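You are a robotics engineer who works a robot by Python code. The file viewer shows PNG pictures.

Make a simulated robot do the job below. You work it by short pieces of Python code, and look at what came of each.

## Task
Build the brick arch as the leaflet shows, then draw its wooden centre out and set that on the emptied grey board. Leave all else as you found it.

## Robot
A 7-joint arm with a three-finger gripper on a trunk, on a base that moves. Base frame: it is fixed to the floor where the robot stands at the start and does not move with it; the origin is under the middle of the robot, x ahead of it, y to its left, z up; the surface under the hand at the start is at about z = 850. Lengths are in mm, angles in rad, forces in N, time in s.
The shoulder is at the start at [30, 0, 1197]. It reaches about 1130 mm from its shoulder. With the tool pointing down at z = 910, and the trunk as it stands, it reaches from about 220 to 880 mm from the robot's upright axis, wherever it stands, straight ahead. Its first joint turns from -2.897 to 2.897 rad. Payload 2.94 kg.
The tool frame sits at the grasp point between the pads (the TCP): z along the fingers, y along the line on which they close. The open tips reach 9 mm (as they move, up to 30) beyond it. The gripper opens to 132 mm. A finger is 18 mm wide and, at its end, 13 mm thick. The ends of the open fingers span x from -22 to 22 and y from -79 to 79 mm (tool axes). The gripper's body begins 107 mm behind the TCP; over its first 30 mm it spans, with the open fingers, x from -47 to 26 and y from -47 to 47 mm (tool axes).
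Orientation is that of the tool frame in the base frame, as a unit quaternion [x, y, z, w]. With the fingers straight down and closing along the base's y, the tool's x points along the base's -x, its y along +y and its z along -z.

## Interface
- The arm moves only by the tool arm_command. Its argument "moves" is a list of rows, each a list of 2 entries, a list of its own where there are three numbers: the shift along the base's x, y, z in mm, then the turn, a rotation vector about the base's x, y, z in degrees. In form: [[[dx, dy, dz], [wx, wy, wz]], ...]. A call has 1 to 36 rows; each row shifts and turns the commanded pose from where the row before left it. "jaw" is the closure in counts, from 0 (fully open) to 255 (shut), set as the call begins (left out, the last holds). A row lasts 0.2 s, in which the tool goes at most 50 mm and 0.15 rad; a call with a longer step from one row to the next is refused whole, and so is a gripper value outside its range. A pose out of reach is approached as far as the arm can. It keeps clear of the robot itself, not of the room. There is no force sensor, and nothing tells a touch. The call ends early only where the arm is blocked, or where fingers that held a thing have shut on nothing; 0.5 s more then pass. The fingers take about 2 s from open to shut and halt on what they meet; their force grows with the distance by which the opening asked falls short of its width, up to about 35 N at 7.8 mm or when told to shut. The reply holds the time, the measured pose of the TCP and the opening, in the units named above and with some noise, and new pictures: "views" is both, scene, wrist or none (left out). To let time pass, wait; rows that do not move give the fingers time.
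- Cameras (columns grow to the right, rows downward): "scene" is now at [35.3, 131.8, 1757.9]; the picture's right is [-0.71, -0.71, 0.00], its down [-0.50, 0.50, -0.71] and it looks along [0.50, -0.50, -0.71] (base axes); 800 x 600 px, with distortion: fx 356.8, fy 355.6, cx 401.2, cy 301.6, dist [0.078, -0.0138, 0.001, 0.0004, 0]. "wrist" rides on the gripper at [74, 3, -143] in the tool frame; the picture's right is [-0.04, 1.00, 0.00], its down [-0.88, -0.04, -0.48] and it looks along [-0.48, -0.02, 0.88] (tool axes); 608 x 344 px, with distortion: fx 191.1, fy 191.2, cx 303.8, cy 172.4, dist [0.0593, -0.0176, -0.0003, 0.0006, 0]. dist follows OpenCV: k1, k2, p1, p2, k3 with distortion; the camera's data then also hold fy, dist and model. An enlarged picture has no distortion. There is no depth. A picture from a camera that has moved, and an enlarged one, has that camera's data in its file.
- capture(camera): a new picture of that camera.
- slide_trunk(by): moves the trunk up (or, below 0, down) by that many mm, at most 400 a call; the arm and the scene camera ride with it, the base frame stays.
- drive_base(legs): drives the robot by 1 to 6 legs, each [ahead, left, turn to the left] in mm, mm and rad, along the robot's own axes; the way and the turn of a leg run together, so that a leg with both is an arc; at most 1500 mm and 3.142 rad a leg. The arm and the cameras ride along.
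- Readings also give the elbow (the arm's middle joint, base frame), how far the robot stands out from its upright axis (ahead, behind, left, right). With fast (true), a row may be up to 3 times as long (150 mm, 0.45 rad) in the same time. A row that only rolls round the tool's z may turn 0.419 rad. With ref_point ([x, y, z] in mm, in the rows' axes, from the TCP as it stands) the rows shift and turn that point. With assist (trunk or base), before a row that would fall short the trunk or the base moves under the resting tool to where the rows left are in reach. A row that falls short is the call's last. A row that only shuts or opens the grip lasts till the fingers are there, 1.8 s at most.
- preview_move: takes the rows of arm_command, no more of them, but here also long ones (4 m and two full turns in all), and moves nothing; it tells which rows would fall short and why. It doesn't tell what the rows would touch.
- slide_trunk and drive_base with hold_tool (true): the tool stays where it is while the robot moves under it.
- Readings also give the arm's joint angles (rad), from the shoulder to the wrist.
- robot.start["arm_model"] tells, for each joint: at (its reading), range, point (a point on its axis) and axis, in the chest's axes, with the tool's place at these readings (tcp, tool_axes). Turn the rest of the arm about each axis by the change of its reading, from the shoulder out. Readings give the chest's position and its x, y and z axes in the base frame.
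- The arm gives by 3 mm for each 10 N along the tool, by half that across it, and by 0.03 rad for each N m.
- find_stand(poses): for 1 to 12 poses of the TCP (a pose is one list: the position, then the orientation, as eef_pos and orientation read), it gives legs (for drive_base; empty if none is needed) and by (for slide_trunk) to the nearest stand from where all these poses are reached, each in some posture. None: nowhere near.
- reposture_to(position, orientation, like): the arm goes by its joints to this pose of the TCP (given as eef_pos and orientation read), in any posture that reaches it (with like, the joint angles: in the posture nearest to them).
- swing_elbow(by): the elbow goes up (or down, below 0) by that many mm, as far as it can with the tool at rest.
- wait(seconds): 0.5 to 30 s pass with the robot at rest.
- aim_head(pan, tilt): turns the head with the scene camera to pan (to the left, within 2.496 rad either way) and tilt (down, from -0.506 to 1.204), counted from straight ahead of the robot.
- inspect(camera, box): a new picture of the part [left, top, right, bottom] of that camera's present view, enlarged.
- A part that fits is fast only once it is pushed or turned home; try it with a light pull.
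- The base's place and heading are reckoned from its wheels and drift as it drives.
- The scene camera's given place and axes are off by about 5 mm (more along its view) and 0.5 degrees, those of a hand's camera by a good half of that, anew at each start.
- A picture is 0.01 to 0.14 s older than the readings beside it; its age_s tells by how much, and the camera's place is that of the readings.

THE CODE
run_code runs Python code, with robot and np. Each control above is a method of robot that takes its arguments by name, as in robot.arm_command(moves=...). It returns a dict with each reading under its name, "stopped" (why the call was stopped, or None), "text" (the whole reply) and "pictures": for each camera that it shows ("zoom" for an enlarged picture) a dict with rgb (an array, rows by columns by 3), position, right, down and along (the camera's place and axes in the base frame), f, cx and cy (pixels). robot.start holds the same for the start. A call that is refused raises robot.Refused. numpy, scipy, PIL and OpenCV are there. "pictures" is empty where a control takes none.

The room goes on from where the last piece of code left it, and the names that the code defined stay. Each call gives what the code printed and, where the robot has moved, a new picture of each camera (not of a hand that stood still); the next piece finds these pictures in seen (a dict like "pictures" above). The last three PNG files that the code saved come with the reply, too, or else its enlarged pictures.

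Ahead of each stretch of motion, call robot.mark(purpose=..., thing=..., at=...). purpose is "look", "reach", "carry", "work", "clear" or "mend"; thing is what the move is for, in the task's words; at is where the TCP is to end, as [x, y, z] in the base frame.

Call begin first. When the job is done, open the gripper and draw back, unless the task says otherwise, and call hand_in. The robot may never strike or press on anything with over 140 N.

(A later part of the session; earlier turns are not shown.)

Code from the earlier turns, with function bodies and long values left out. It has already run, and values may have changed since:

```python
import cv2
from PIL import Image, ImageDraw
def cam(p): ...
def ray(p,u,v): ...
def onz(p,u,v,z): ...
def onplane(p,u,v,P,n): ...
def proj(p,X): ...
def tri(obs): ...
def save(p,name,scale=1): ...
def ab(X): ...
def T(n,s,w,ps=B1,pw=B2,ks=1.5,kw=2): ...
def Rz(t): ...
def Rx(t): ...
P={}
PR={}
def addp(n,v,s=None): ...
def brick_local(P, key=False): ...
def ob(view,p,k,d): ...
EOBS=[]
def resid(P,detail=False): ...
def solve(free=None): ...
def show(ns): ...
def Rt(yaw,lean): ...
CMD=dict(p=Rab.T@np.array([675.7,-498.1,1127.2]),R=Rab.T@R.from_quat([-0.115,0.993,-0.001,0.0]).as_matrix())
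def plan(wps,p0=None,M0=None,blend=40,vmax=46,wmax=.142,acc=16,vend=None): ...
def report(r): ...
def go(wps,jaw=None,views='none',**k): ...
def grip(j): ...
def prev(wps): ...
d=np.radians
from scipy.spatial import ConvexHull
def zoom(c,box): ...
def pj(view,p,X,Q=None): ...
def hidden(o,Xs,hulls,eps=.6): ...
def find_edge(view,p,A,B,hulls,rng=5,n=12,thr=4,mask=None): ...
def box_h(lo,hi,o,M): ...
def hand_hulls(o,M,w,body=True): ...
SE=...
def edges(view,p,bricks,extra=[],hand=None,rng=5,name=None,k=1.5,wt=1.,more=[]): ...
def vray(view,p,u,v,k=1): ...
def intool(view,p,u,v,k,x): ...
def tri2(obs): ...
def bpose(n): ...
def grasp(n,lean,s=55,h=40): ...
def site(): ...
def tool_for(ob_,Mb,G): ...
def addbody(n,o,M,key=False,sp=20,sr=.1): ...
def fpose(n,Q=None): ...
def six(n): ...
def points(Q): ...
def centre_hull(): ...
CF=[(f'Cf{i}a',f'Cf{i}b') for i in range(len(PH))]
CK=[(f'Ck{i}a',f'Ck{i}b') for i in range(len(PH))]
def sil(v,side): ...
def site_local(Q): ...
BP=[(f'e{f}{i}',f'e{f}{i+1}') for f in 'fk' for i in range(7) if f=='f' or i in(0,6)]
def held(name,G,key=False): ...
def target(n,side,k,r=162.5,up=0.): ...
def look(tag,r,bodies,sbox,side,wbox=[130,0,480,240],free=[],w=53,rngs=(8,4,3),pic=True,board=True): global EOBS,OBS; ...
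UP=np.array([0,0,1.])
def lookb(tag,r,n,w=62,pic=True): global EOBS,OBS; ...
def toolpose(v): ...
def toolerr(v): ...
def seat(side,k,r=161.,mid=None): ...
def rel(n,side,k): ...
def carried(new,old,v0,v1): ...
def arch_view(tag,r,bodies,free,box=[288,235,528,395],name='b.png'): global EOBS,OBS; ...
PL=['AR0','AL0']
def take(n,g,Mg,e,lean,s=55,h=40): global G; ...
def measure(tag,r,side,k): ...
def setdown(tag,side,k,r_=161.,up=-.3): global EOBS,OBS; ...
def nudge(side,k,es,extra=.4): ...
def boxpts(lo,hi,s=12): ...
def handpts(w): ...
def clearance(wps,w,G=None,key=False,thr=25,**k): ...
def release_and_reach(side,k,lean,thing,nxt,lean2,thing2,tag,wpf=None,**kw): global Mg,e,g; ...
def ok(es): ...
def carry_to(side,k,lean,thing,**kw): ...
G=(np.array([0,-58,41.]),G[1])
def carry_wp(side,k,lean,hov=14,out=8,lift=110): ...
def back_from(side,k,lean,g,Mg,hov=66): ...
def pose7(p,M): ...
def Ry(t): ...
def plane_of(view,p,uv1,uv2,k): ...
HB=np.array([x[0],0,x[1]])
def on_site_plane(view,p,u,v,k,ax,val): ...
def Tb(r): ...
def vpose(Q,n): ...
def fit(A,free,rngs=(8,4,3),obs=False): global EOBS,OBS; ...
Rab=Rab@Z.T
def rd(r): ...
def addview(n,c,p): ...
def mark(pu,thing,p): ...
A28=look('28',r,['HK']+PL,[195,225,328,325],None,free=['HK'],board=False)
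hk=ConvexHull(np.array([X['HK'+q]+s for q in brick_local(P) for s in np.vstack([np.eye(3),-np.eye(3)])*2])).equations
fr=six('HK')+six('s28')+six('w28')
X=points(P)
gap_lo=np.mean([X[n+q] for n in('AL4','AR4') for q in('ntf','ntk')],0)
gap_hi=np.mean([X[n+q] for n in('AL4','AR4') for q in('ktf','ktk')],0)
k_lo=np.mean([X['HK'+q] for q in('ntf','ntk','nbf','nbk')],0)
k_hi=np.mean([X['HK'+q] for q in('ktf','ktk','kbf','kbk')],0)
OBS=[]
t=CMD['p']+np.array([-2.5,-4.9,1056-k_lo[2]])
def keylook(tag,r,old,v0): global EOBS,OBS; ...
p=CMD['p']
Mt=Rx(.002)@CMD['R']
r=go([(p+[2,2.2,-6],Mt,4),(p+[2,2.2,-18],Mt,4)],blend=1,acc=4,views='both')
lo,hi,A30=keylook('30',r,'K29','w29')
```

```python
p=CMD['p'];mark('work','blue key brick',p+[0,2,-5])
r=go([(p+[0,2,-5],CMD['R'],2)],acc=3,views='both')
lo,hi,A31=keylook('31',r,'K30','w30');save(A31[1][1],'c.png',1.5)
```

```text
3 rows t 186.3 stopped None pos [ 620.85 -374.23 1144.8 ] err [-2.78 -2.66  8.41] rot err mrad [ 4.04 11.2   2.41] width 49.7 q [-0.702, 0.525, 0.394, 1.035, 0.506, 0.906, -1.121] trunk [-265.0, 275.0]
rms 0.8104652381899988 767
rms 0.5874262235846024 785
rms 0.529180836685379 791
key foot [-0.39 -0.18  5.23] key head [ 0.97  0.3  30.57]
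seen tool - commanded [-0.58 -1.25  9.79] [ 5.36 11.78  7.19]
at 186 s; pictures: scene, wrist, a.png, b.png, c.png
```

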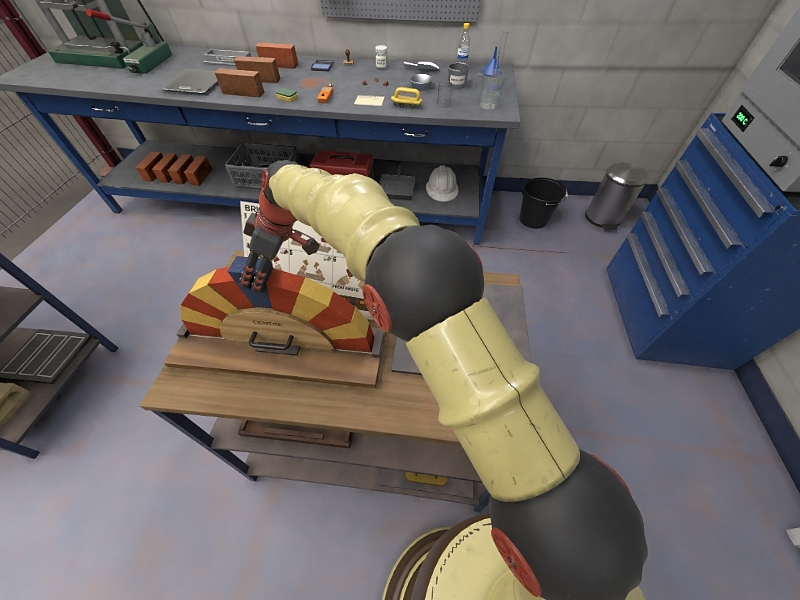

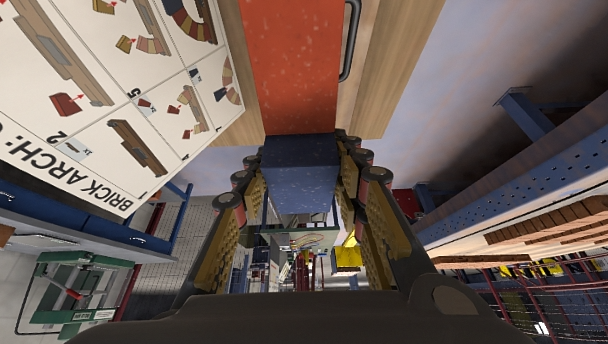

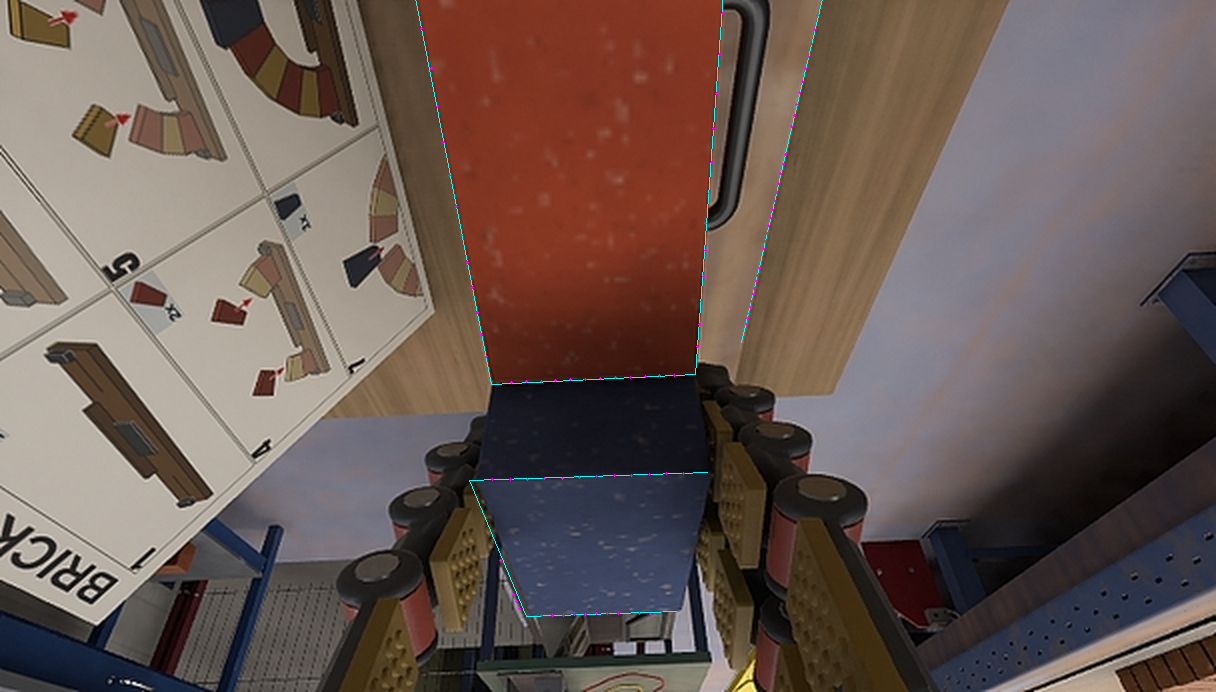

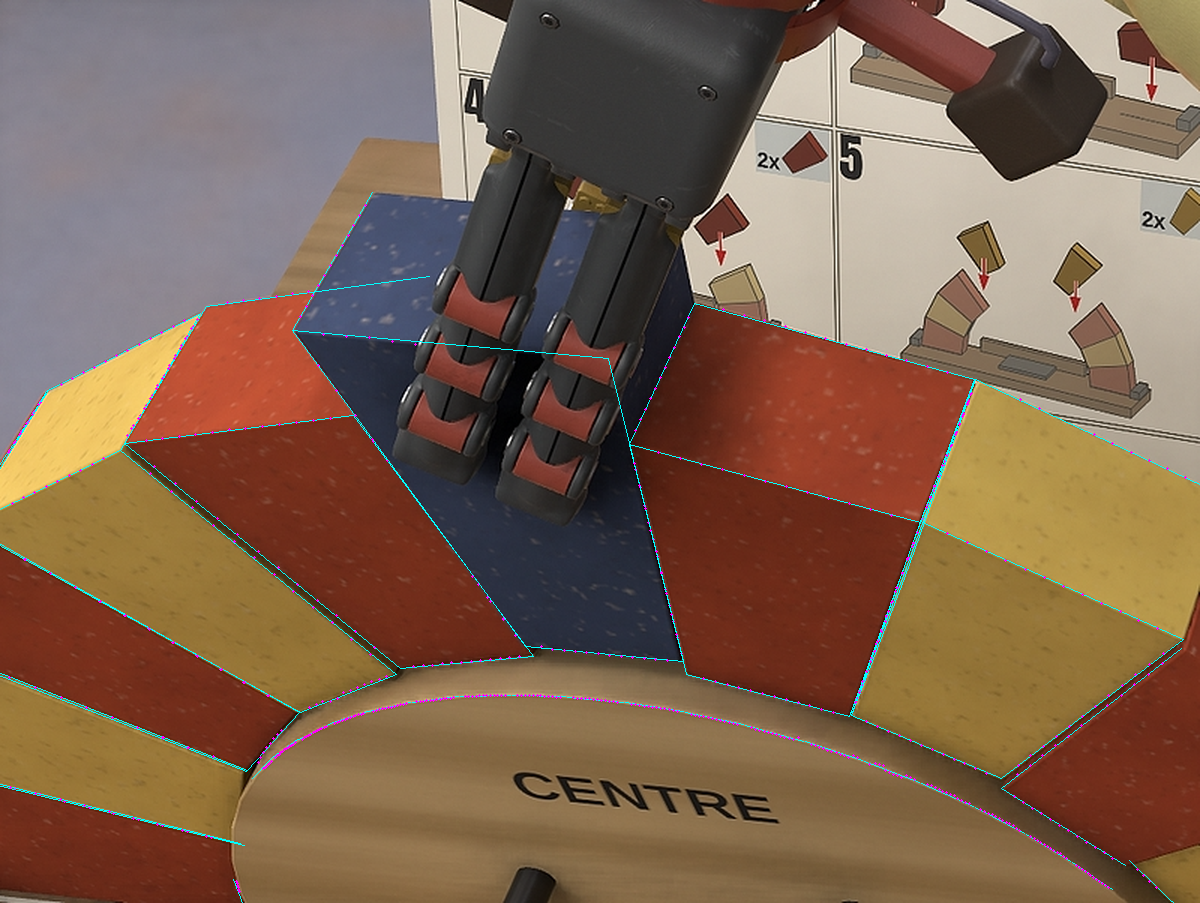

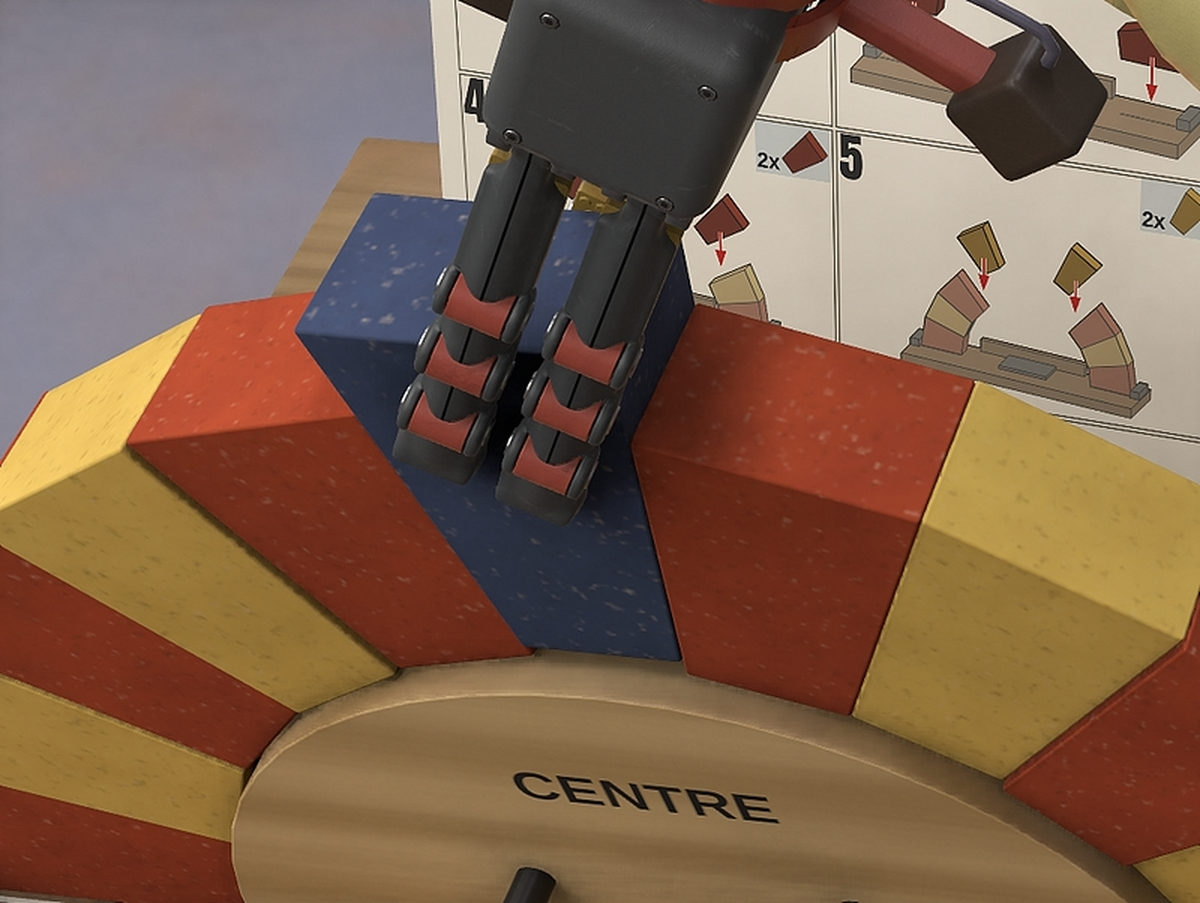

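```python
addbody('AK5',*fpose('K30'),key=True,sp=1.5,sr=.004);PL.append('AK5')
so,sM=site();bar=so+sM@HB;BETA=d(18);Mh=sM@Ry(-BETA)@Rt(np.pi,0);gh=bar-Mh[:,2]*8
p=CMD['p']+[0,-2,7.5];q=p+[0,-14,75]
wp2=[(q+[-70,5,5],Rx(d(15))@Ry(-d(8))@Rt(np.pi,0)),((520,-364,1100),Mh),(gh-Mh[:,2]*80,Mh),(gh-Mh[:,2]*38,Mh,22)]
print(prev([(q,CMD['R'])]+wp2+[(gh,Mh),(gh+[-100,0,0],Mh),(gh+[-100,0,40],Mh),((440,-876,980),Mh),((640,-876,980),Mh),((640,-876,935),Mh)]))
c=clearance(wp2,62,thr=40,p0=q,blend=25)
assert all(x[0]>7 for x in c)
mark('clear','blue key brick',q)
r=go([(p,CMD['R'],5)],acc=6);r=grip(133)
r=go([(q,CMD['R'])])
mark('reach','wooden centre',gh)
r=go(wp2,jaw=198,blend=25,views='both')
```

```text
every row is in reach
clearance 11 [(-2.7, 'fingers', 'centre', 11.0), (4.1, 'fingers', 'AK5', 4.5), (19.9, 'fingers', 'AR4', 6.0), (22.0, 'fingers', 'AL4', 8.0)]
Traceback (most recent call last):
  File "code62", line 8, in <module>
    assert all(x[0]>7 for x in c)
           ~~~^^^^^^^^^^^^^^^^^^^
AssertionError
at 186 s; pictures: scene, wrist
```

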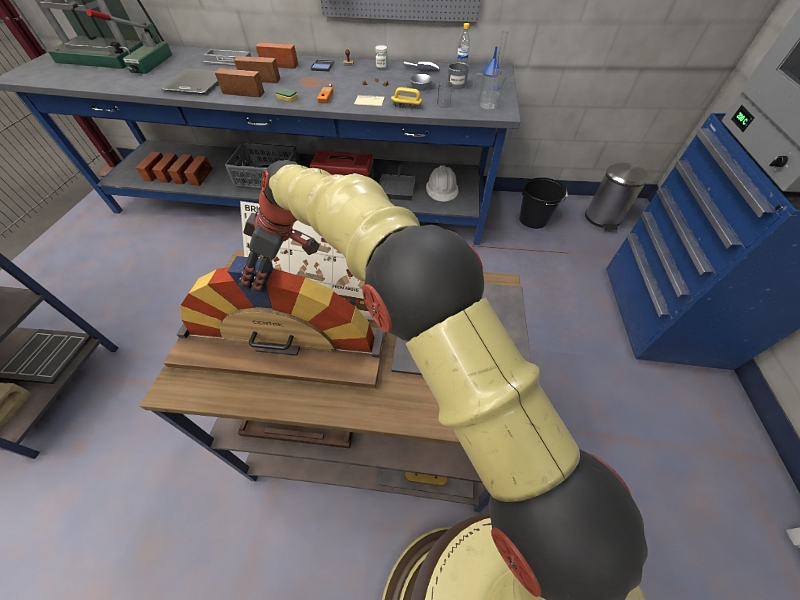

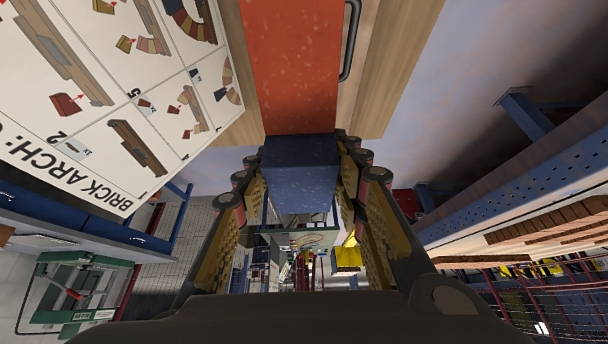

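```python
q=p+[0,-14,80]
wp2=[(q+[-125,10,5],Rx(d(15))@Ry(-d(10))@Rt(np.pi,0)),((500,-364,1090),Mh),(gh-Mh[:,2]*80,Mh),(gh-Mh[:,2]*38,Mh,22)]
c1=clearance(wp2[:2],64,thr=50,p0=q,blend=25);c=clearance(wp2,30,thr=40,p0=q,blend=25)
assert all(x[0]>10 for x in c+c1)
mark('clear','blue key brick',q)
r=go([(p,CMD['R'],5)],acc=6);r=grip(133)
r=go([(q,CMD['R'])])
mark('reach','wooden centre',gh)
r=go(wp2,jaw=198,blend=25,views='both')
```

```text
clearance 9 [(23.9, 'fingers', 'AK5', 0.0), (42.4, 'fingers', 'AR4', 9.0), (43.3, 'fingers', 'AL4', 9.0), (47.3, 'fingers', 'centre', 9.0)]
clearance 12 [(12.5, 'fingers', 'centre', 12.0), (23.8, 'fingers', 'AK5', 0.0), (35.0, 'fingers', 'AR4', 11.0), (35.9, 'fingers', 'AL4', 11.0)]
2 rows t 186.9 stopped None pos [ 621.43 -375.29 1143.9 ] err [-2.21 -1.72  0.01] rot err mrad [ 2.84 12.72  2.81] width 49.7 q [-0.702, 0.518, 0.396, 1.04, 0.508, 0.904, -1.122] trunk [-265.0, 275.0]
t 187.9 stopped None pos [ 620.42 -373.   1144.6 ] err [-3.22  0.57  0.71] rot err mrad [3.32 5.05 3.71] width 63.1 q [-0.703, 0.51, 0.401, 1.047, 0.506, 0.894, -1.126] trunk [-265.0, 275.0]
5 rows t 189.4 stopped None pos [ 619.09 -386.24 1223.2 ] err [-4.54  1.33 -0.69] rot err mrad [3.4  5.77 0.99] width 63.1 q [-0.689, 0.463, 0.339, 1.028, 0.466, 1.014, -1.065] trunk [-265.0, 275.0]
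12 rows t 192.3 stopped None pos [ 532.66 -363.67  982.2 ] err [-2.53  0.01 -0.92] rot err mrad [4.54 9.31 1.14] width 29.2 q [-1.014, 0.614, 0.473, 1.107, -0.358, 0.808, -0.316] trunk [-265.0, 275.0]
at 192 s; pictures: scene, wrist
```

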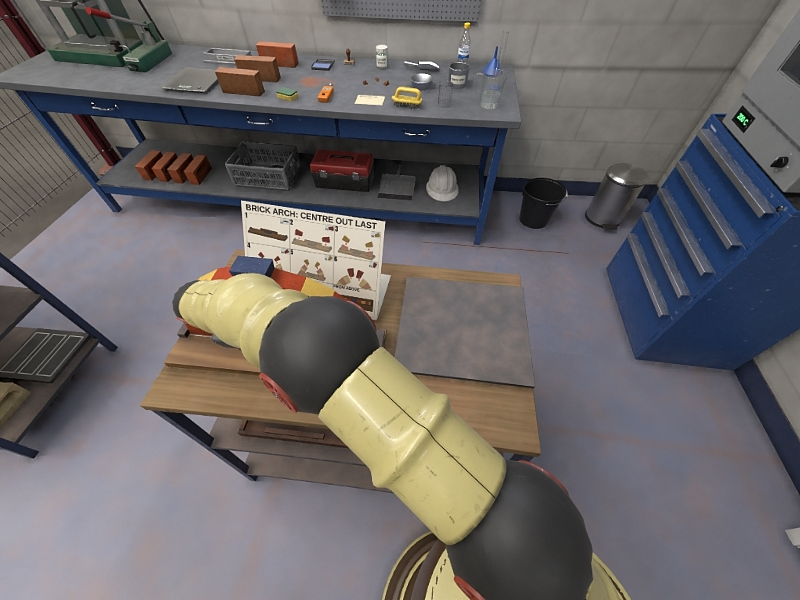

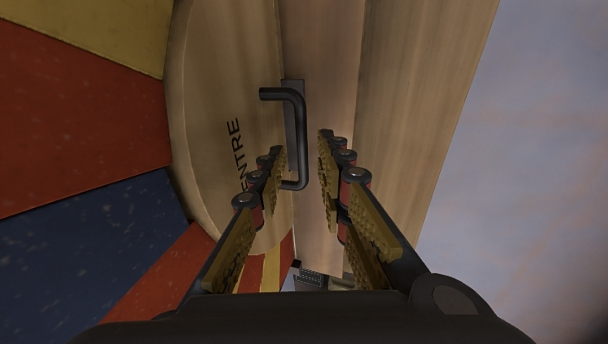

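```python
def bright(p,name,k=2,gain=1.8): Image.fromarray(np.clip(p['rgb'].astype(float)*gain,0,255).astype(np.uint8)).resize((int(p['rgb'].shape[1]*k),int(p['rgb'].shape[0]*k)),Image.LANCZOS).save(name)
def gain(p,gn=2.):
    p=dict(p);p['rgb']=np.clip(p['rgb'].astype(float)*gn,0,255).astype(np.uint8);return p
addview('w32','wrist',r['pictures']['wrist']);addview('s32','scene',r['pictures']['scene'])
zw=gain(zoom('wrist',[60,0,500,300]));zs=zoom('scene',[215,215,348,315]);zh=gain(zoom('wrist',[205,65,405,205]))
A32=[('w32',zw,list(PL),CF+BP+[('rtL','rtR')],hand_hulls(CMD['p'],CMD['R'],30,False))]
fit(A32,six('w32'),rngs=(10,5,3));toolerr('w32');edges(*A32[0],rng=3,name='a.png',k=2);save(zh,'b.png',2);save(zs,'c.png',1.5);ZS0=zs
o,M=toolpose('w32');print('bar in tool',M.T@(bar-o),M.T@sM[:,1])
print((pj('w32',zh,[bar+sM[:,1]*s for s in(-30,30)])[0]+.5)*2)
```

```text
rms 0.7424775866561011 178
rms 0.6982691116381239 207
rms 0.7012198026834386 207
seen tool - commanded [ 0.85 -0.35  0.53] [ 6.51 13.21 -1.14]
bar in tool [-0.08  0.36 46.25] [-1.    0.    0.01]
[[590.23 250.71]
 [603.99 527.77]]
at 192 s; pictures: a.png, b.png, c.png
```

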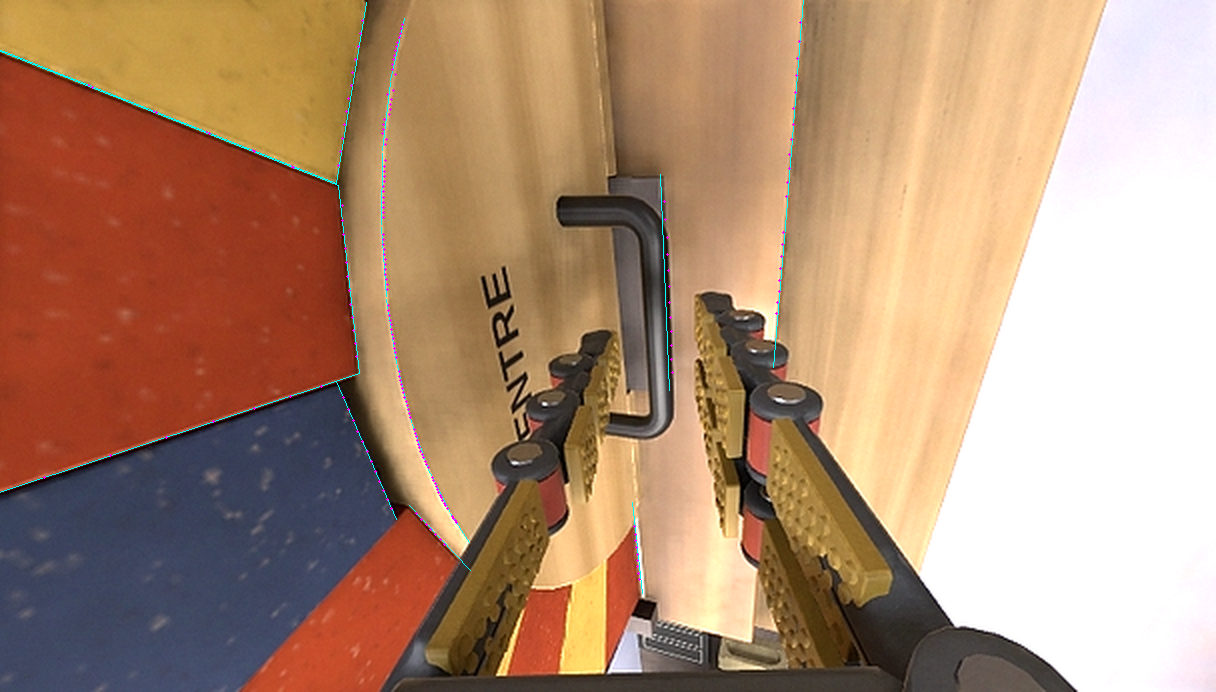

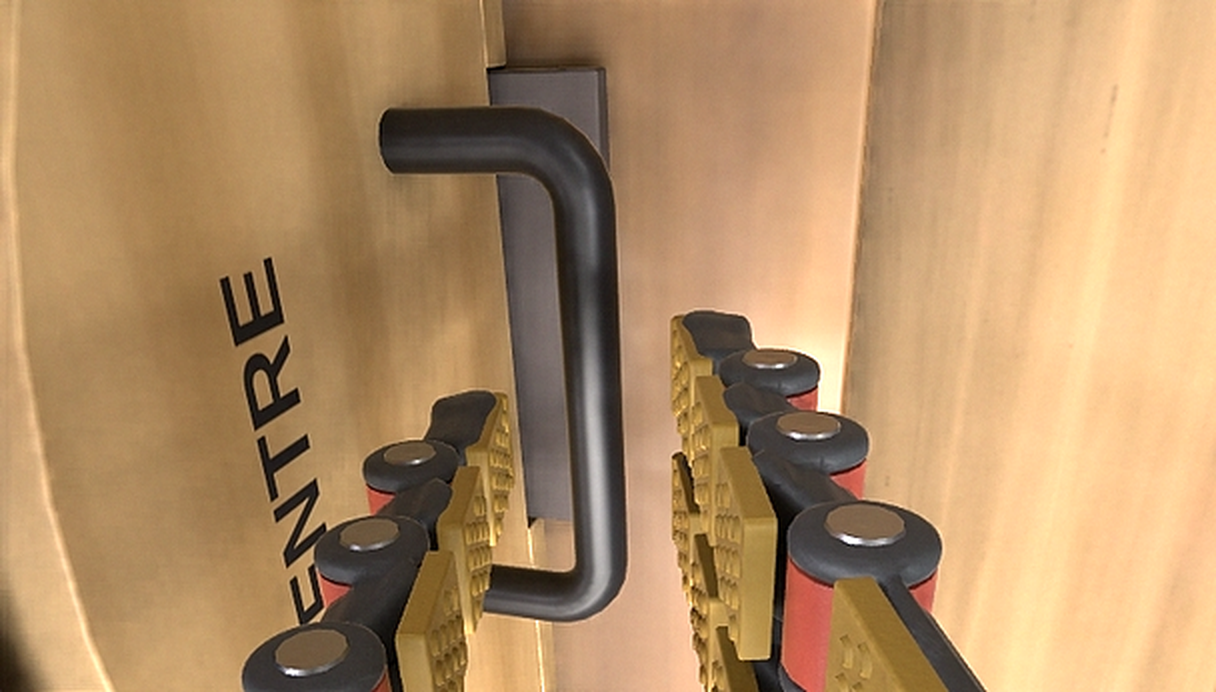

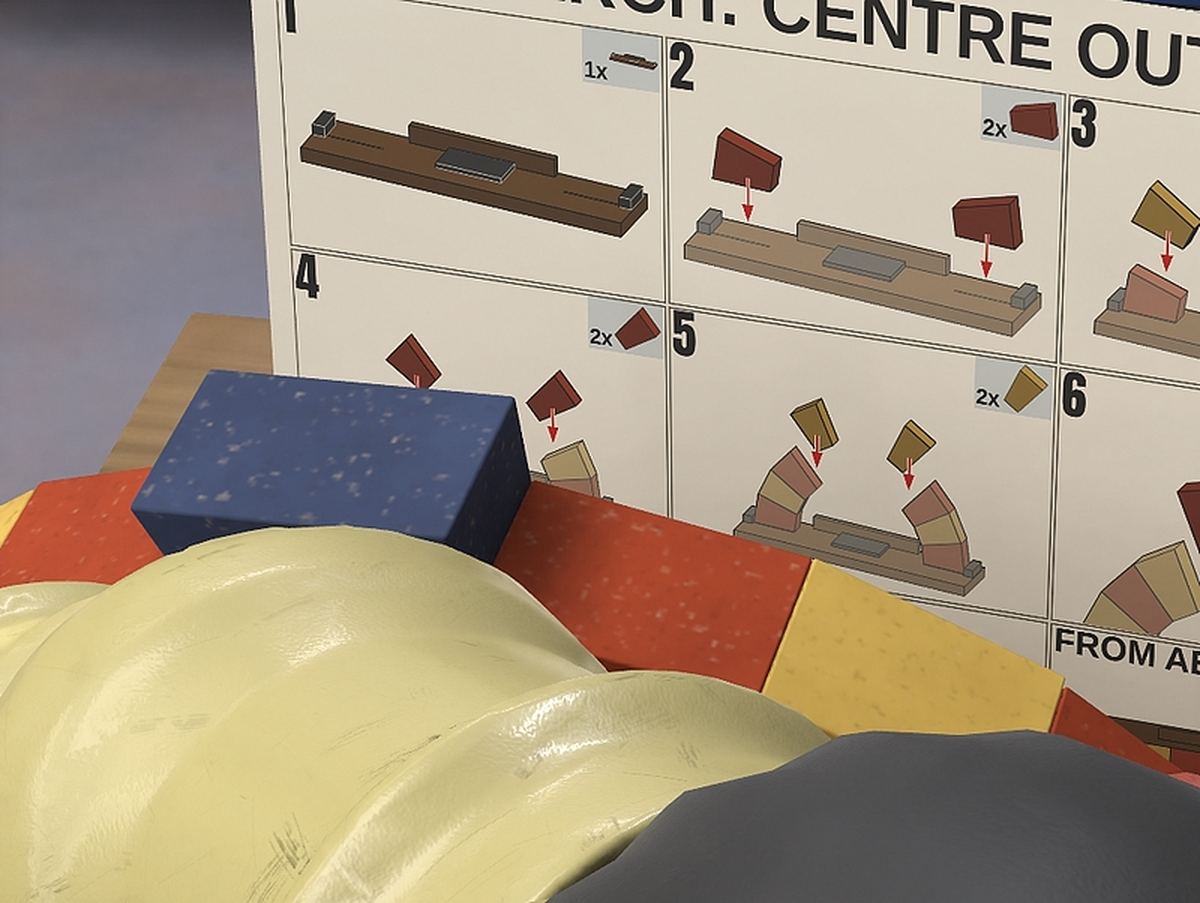

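```python
def intool2(view,p,u,v,k,x):
    o,dd=vray(view,p,u,v,k);to,tM=toolpose(view);o=tM.T@(o-to);dd=tM.T@dd;return o+dd*(x-o[0])/dd[0]
for uv,x in[((508,395),9),((514,497),-9),((673,318),22),((673,424),4),((673,456),-4),((490,452),9),((700,368),22)]: print(uv,intool2('w32',zh,*uv,2,x))
t=CMD['p']+M[:,2]*36
r=go([(t,CMD['R'],14)],acc=8,views='both')
def wl(tag,r,bodies=None,extra=None,box=[60,0,500,300],free=[],rngs=(8,4,3)):
    addview('w'+tag,'wrist',r['pictures']['wrist']);zw=gain(zoom('wrist',box),1.6)
    A=[('w'+tag,zw,list(PL) if bodies is None else bodies,BP+(CF if extra is None else extra),hand_hulls(CMD['p'],CMD['R'],30,False))]
    fit(A,six('w'+tag)+free,rngs=rngs);toolerr('w'+tag);edges(*A[0],rng=3,name='a.png',k=2);return A
A33=wl('33',r);o,M=toolpose('w33');print('bar in tool',M.T@(bar-o))
zh33=gain(zoom('wrist',[205,65,405,205]),1.6);save(zh33,'b.png',2)
```

```text
(508, 395) [  9.   -15.43  25.6 ]
(514, 497) [ -9.   -15.42  20.1 ]
(673, 318) [22.   14.68 25.52]
(673, 424) [ 4.   14.25 20.85]
(673, 456) [-4.   14.46 24.76]
(490, 452) [  9.   -16.08  -0.26]
(700, 368) [22.   16.88 -1.86]
4 rows t 193.4 stopped None pos [ 543.59 -363.43  950.1 ] err [-2.27  0.11  1.37] rot err mrad [ 4.78  9.5  -0.4 ] width 29.2 q [-1.0, 0.67, 0.48, 1.075, -0.368, 0.775, -0.316] trunk [-265.0, 275.0]
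rms 1.0050654973141178 44
rms 0.6882557177218753 95
rms 0.7958764569662503 115
seen tool - commanded [1.68 0.01 2.24] [ 2.39 13.17  4.34]
bar in tool [ 0.26  1.66 11.63]
at 193 s; pictures: scene, wrist, a.png, b.png
```

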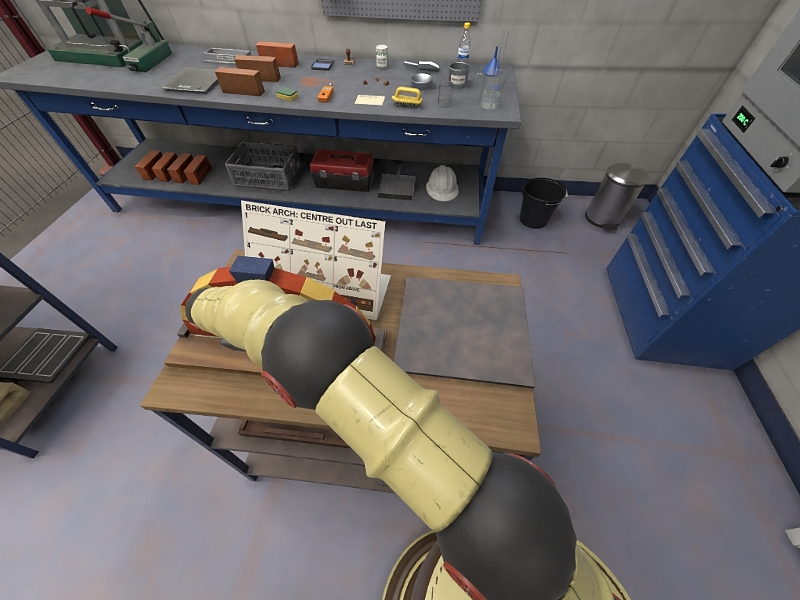

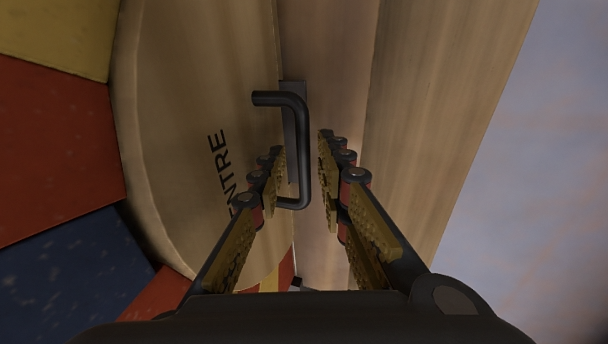

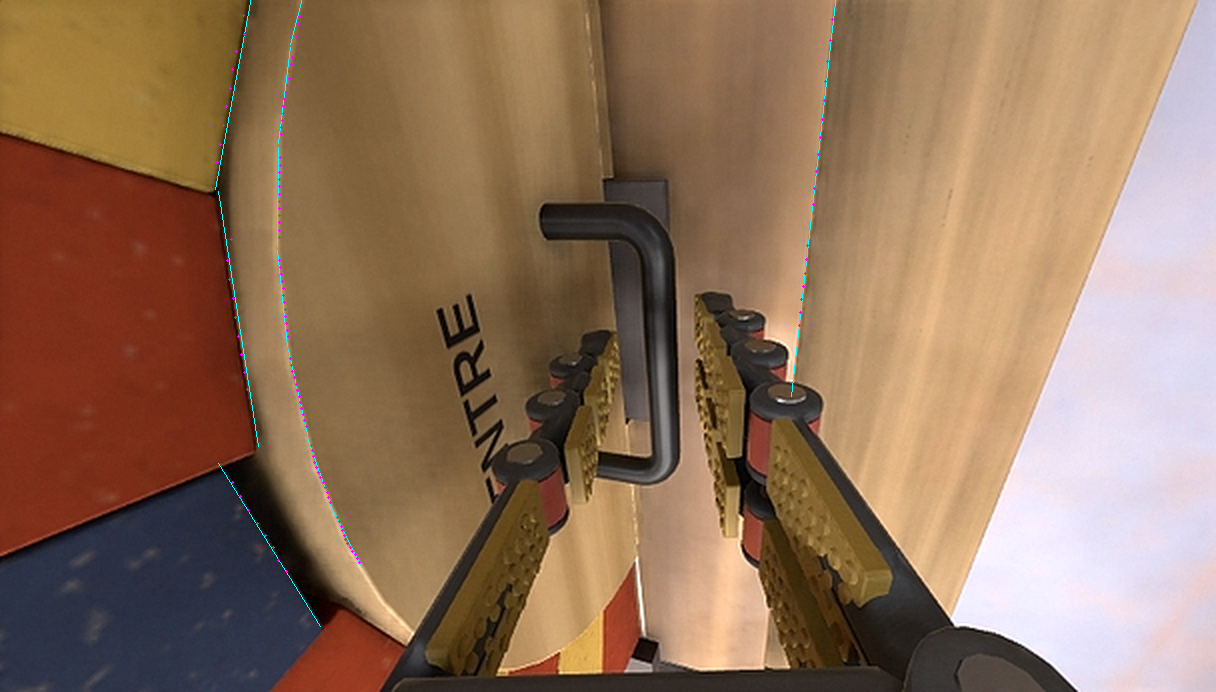

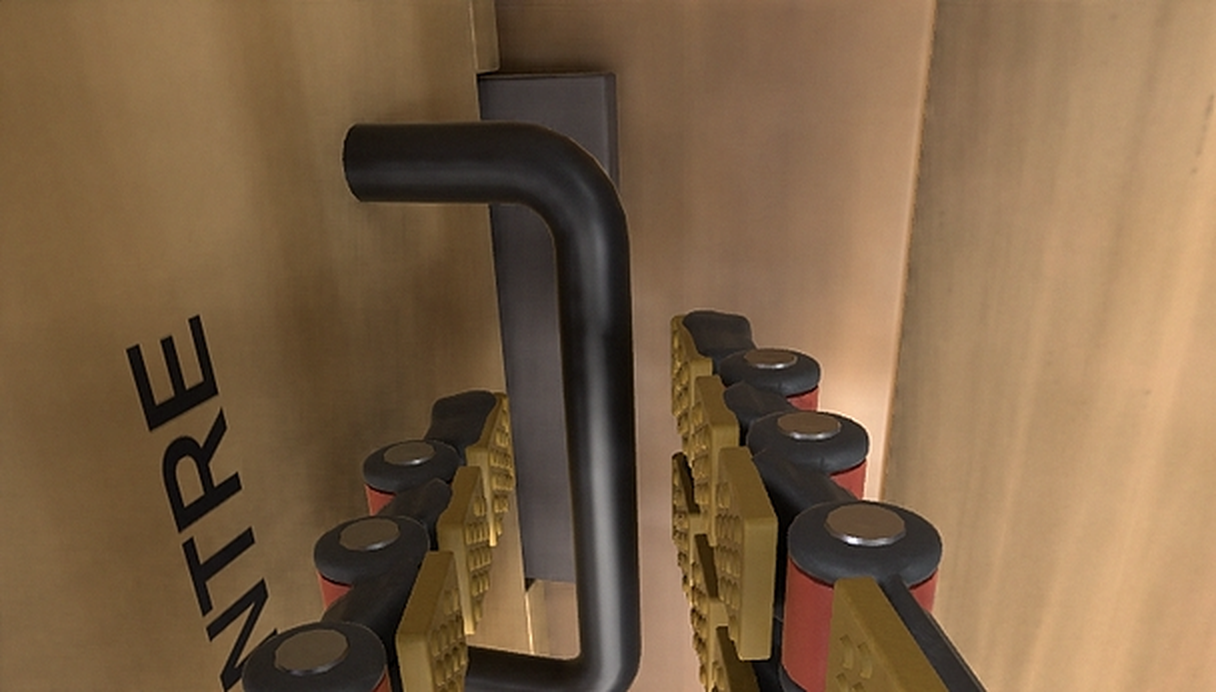

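```python
ZS1=zoom('scene',[215,215,348,315])
dv=M[:,1]*1.7
r=robot.arm_command(moves=[[(Rab@dv).tolist(),[0,0,0]]]+[[[0,0,0],[0,0,0]]]*3,jaw=255,views='both');CMD['p']=CMD['p']+dv;report(r)
def shift(a,b,box,m=40):
    x0,y0,x1,y1=box;A=cv2.cvtColor(a['rgb'],cv2.COLOR_RGB2GRAY).astype(np.float32);B=cv2.cvtColor(b['rgb'],cv2.COLOR_RGB2GRAY).astype(np.float32)
    X0,Y0=max(0,x0-m),max(0,y0-m);c=cv2.matchTemplate(B[Y0:y1+m,X0:x1+m],A[y0:y1,x0:x1],cv2.TM_CCOEFF_NORMED);j,i=np.unravel_index(c.argmax(),c.shape)
    sub=lambda l,m_,r_:.5*(l-r_)/(l-2*m_+r_)
    try: return np.array([i+sub(*c[j,i-1:i+2])+X0-x0,j+sub(*c[j-1:j+2,i])+Y0-y0]),float(c.max())
    except Exception: return np.array([i+X0-x0,j+Y0-y0.]),float(c.max())
def keyshift():
    z=zoom('scene',[215,215,348,315]);a,ca=shift(ZS1,z,(100,235,350,330));b,cb_=shift(ZS1,z,(190,60,440,220));c,cc_=shift(ZS1,z,(490,350,600,430))
    print('key vs leaflet, mm in picture (right, down)',(a-b)/2.3,'haunch',(c-b)/2.3,'match',round(ca,2),round(cb_,2),round(cc_,2));return z
keyshift();A34=wl('34',r);save(gain(zoom('wrist',[205,65,405,205]),1.6),'b.png',2)
```

```text
Traceback (most recent call last):
  File "code66", line 10
    except Exception: return np.array([i+X0-x0,j+Y0-y0.]),float(c.max())
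                                                       ^
SyntaxError: invalid syntax
at 193 s; pictures: none, as the robot has not moved
```

```python
ZS1=zoom('scene',[215,215,348,315])
def shift(a,b,box,m=40):
    x0,y0,x1,y1=box;A=cv2.cvtColor(a['rgb'],cv2.COLOR_RGB2GRAY).astype(np.float32);B=cv2.cvtColor(b['rgb'],cv2.COLOR_RGB2GRAY).astype(np.float32)
    X0,Y0=max(0,x0-m),max(0,y0-m);c=cv2.matchTemplate(B[Y0:y1+m,X0:x1+m],A[y0:y1,x0:x1],cv2.TM_CCOEFF_NORMED);j,i=np.unravel_index(c.argmax(),c.shape)
    sub=lambda l,m_,r_:.5*(l-r_)/(l-2*m_+r_)
    try: return np.array([i+sub(*c[j,i-1:i+2])+X0-x0,j+sub(*c[j-1:j+2,i])+Y0-y0]),float(c.max())
    except Exception: return np.array([i+X0-x0,j+Y0-y0],float),float(c.max())
def keyshift():
    z=zoom('scene',[215,215,348,315]);a,ca=shift(ZS1,z,(135,255,325,330));b,cb_=shift(ZS1,z,(190,60,440,220));c,cc_=shift(ZS1,z,(490,375,600,430))
    print('key vs leaflet, mm in picture (right, down)',(a-b)/2.3,'haunch',(c-b)/2.3,'match',round(ca,2),round(cb_,2),round(cc_,2));return z
dv=M[:,1]*1.7
r=robot.arm_command(moves=[[(Rab@dv).tolist(),[0,0,0]]]+[[[0,0,0],[0,0,0]]]*3,jaw=255,views='both');CMD['p']=CMD['p']+dv;report(r)
keyshift();A34=wl('34',r);save(gain(zoom('wrist',[205,65,405,205]),1.6),'b.png',2)
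```

```text
t 194.3 stopped None pos [ 543.51 -364.23  948.8 ] err [-0.73 -0.7   0.57] rot err mrad [ 1.89 12.65  1.98] width 11.9 q [-1.002, 0.67, 0.48, 1.077, -0.368, 0.773, -0.316] trunk [-265.0, 275.0]
key vs leaflet, mm in picture (right, down) [0.03 0.04] haunch [ 0.1  -0.02] match 0.97 0.98 0.99
rms 0.6974207955081624 84
rms 0.6869717213650246 96
rms 0.8017663712410888 120
seen tool - commanded [ 2.37 -0.17  1.89] [ 2.94 12.95  6.8 ]
at 194 s; pictures: scene, wrist, a.png, b.png
```

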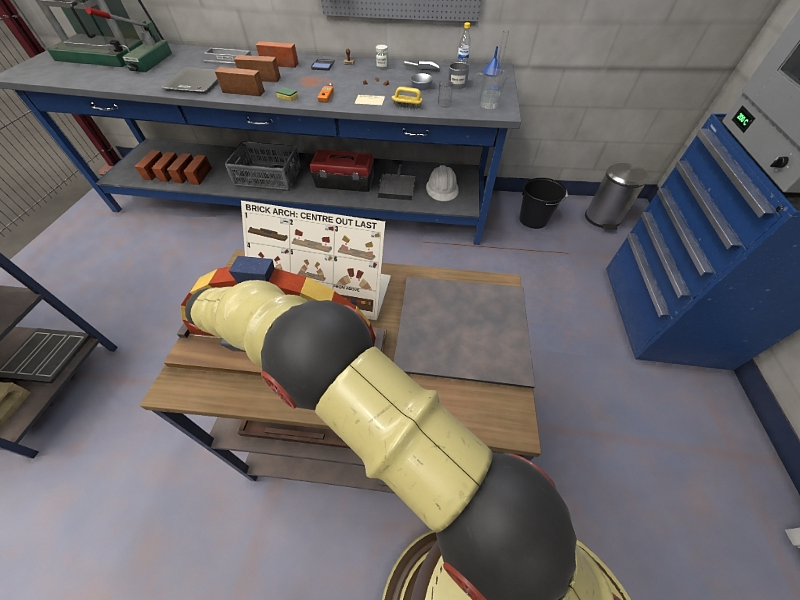

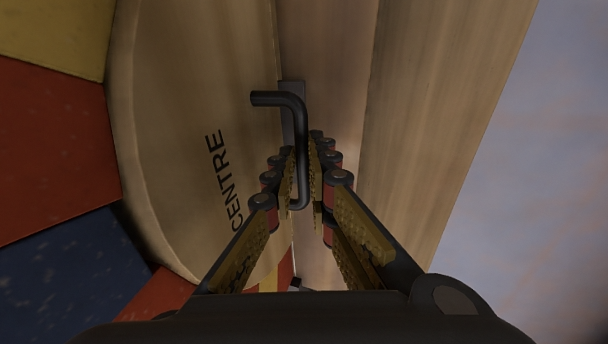

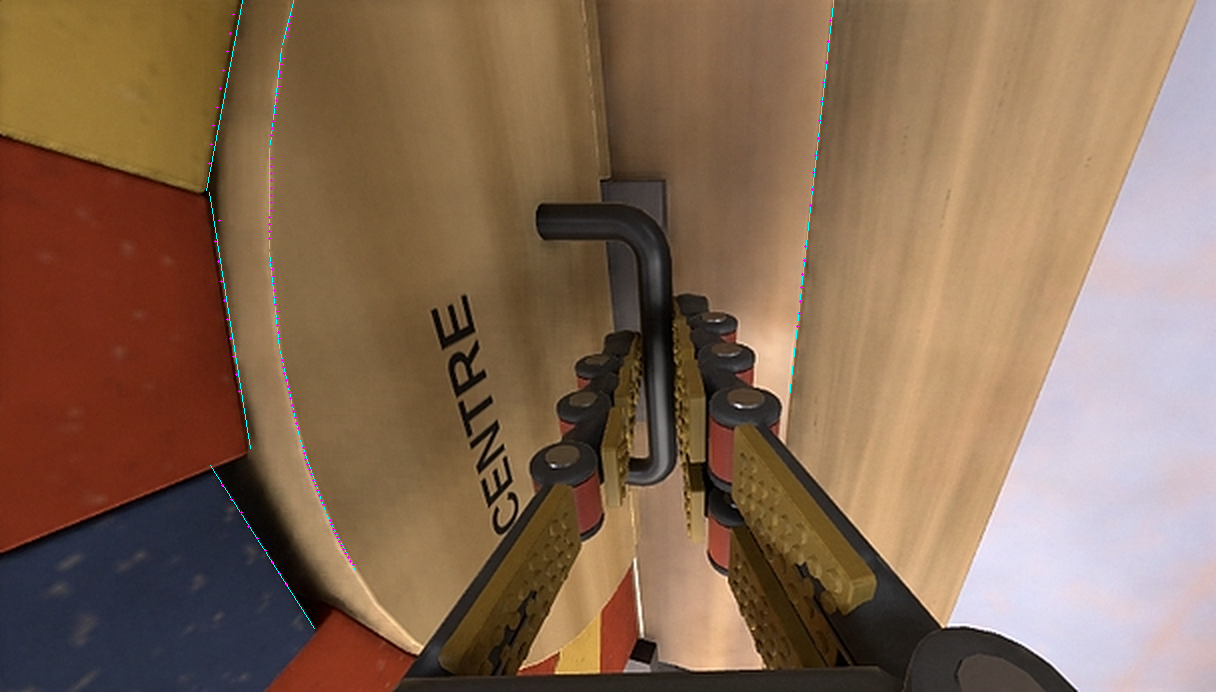

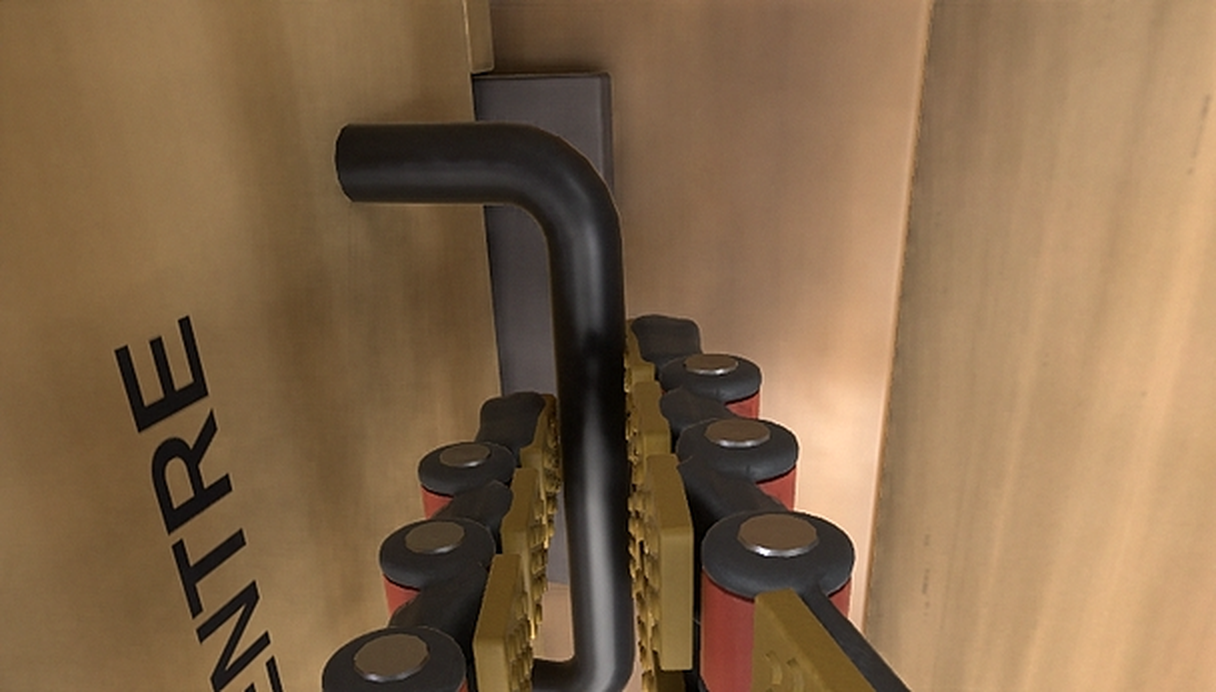

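```python
OUT=-sM[:,0];P0=CMD['p'].copy()
mark('work','wooden centre',P0+OUT*95)
r=go([(P0+OUT*8+UP*.3,CMD['R'],2)],acc=2,views='both')
z=keyshift();save(z,'c.png',1.5)
cf0,ck0=P['cf'],P['ck'];P['cf']=cf0-6;P['ck']=ck0-6
A35=wl('35',r,free=['cf'],extra=CF+[('rtL','rtR')]);print('centre moved',P['cf']-cf0);save(gain(zoom('wrist',[205,65,405,205]),1.6),'b.png',2)
```

```text
5 rows t 195.6 stopped None pos [ 538.39 -364.18  949.3 ] err [ 2.15 -0.69  0.77] rot err mrad [ 0.77  2.49 10.67] width 11.3 q [-1.012, 0.653, 0.492, 1.094, -0.389, 0.761, -0.297] trunk [-265.0, 275.0]
key vs leaflet, mm in picture (right, down) [0.07 1.69] haunch [0.67 0.38] match 0.93 0.97 0.98
rms 1.0171725071352677 136
rms 0.6384673704133259 136
rms 0.6436054640219278 137
seen tool - commanded [ 5.51 -0.75  0.82] [ 2.22 -2.29  9.34]
centre moved -5.967005576395291
at 196 s; pictures: scene, wrist, c.png, a.png, b.png
```

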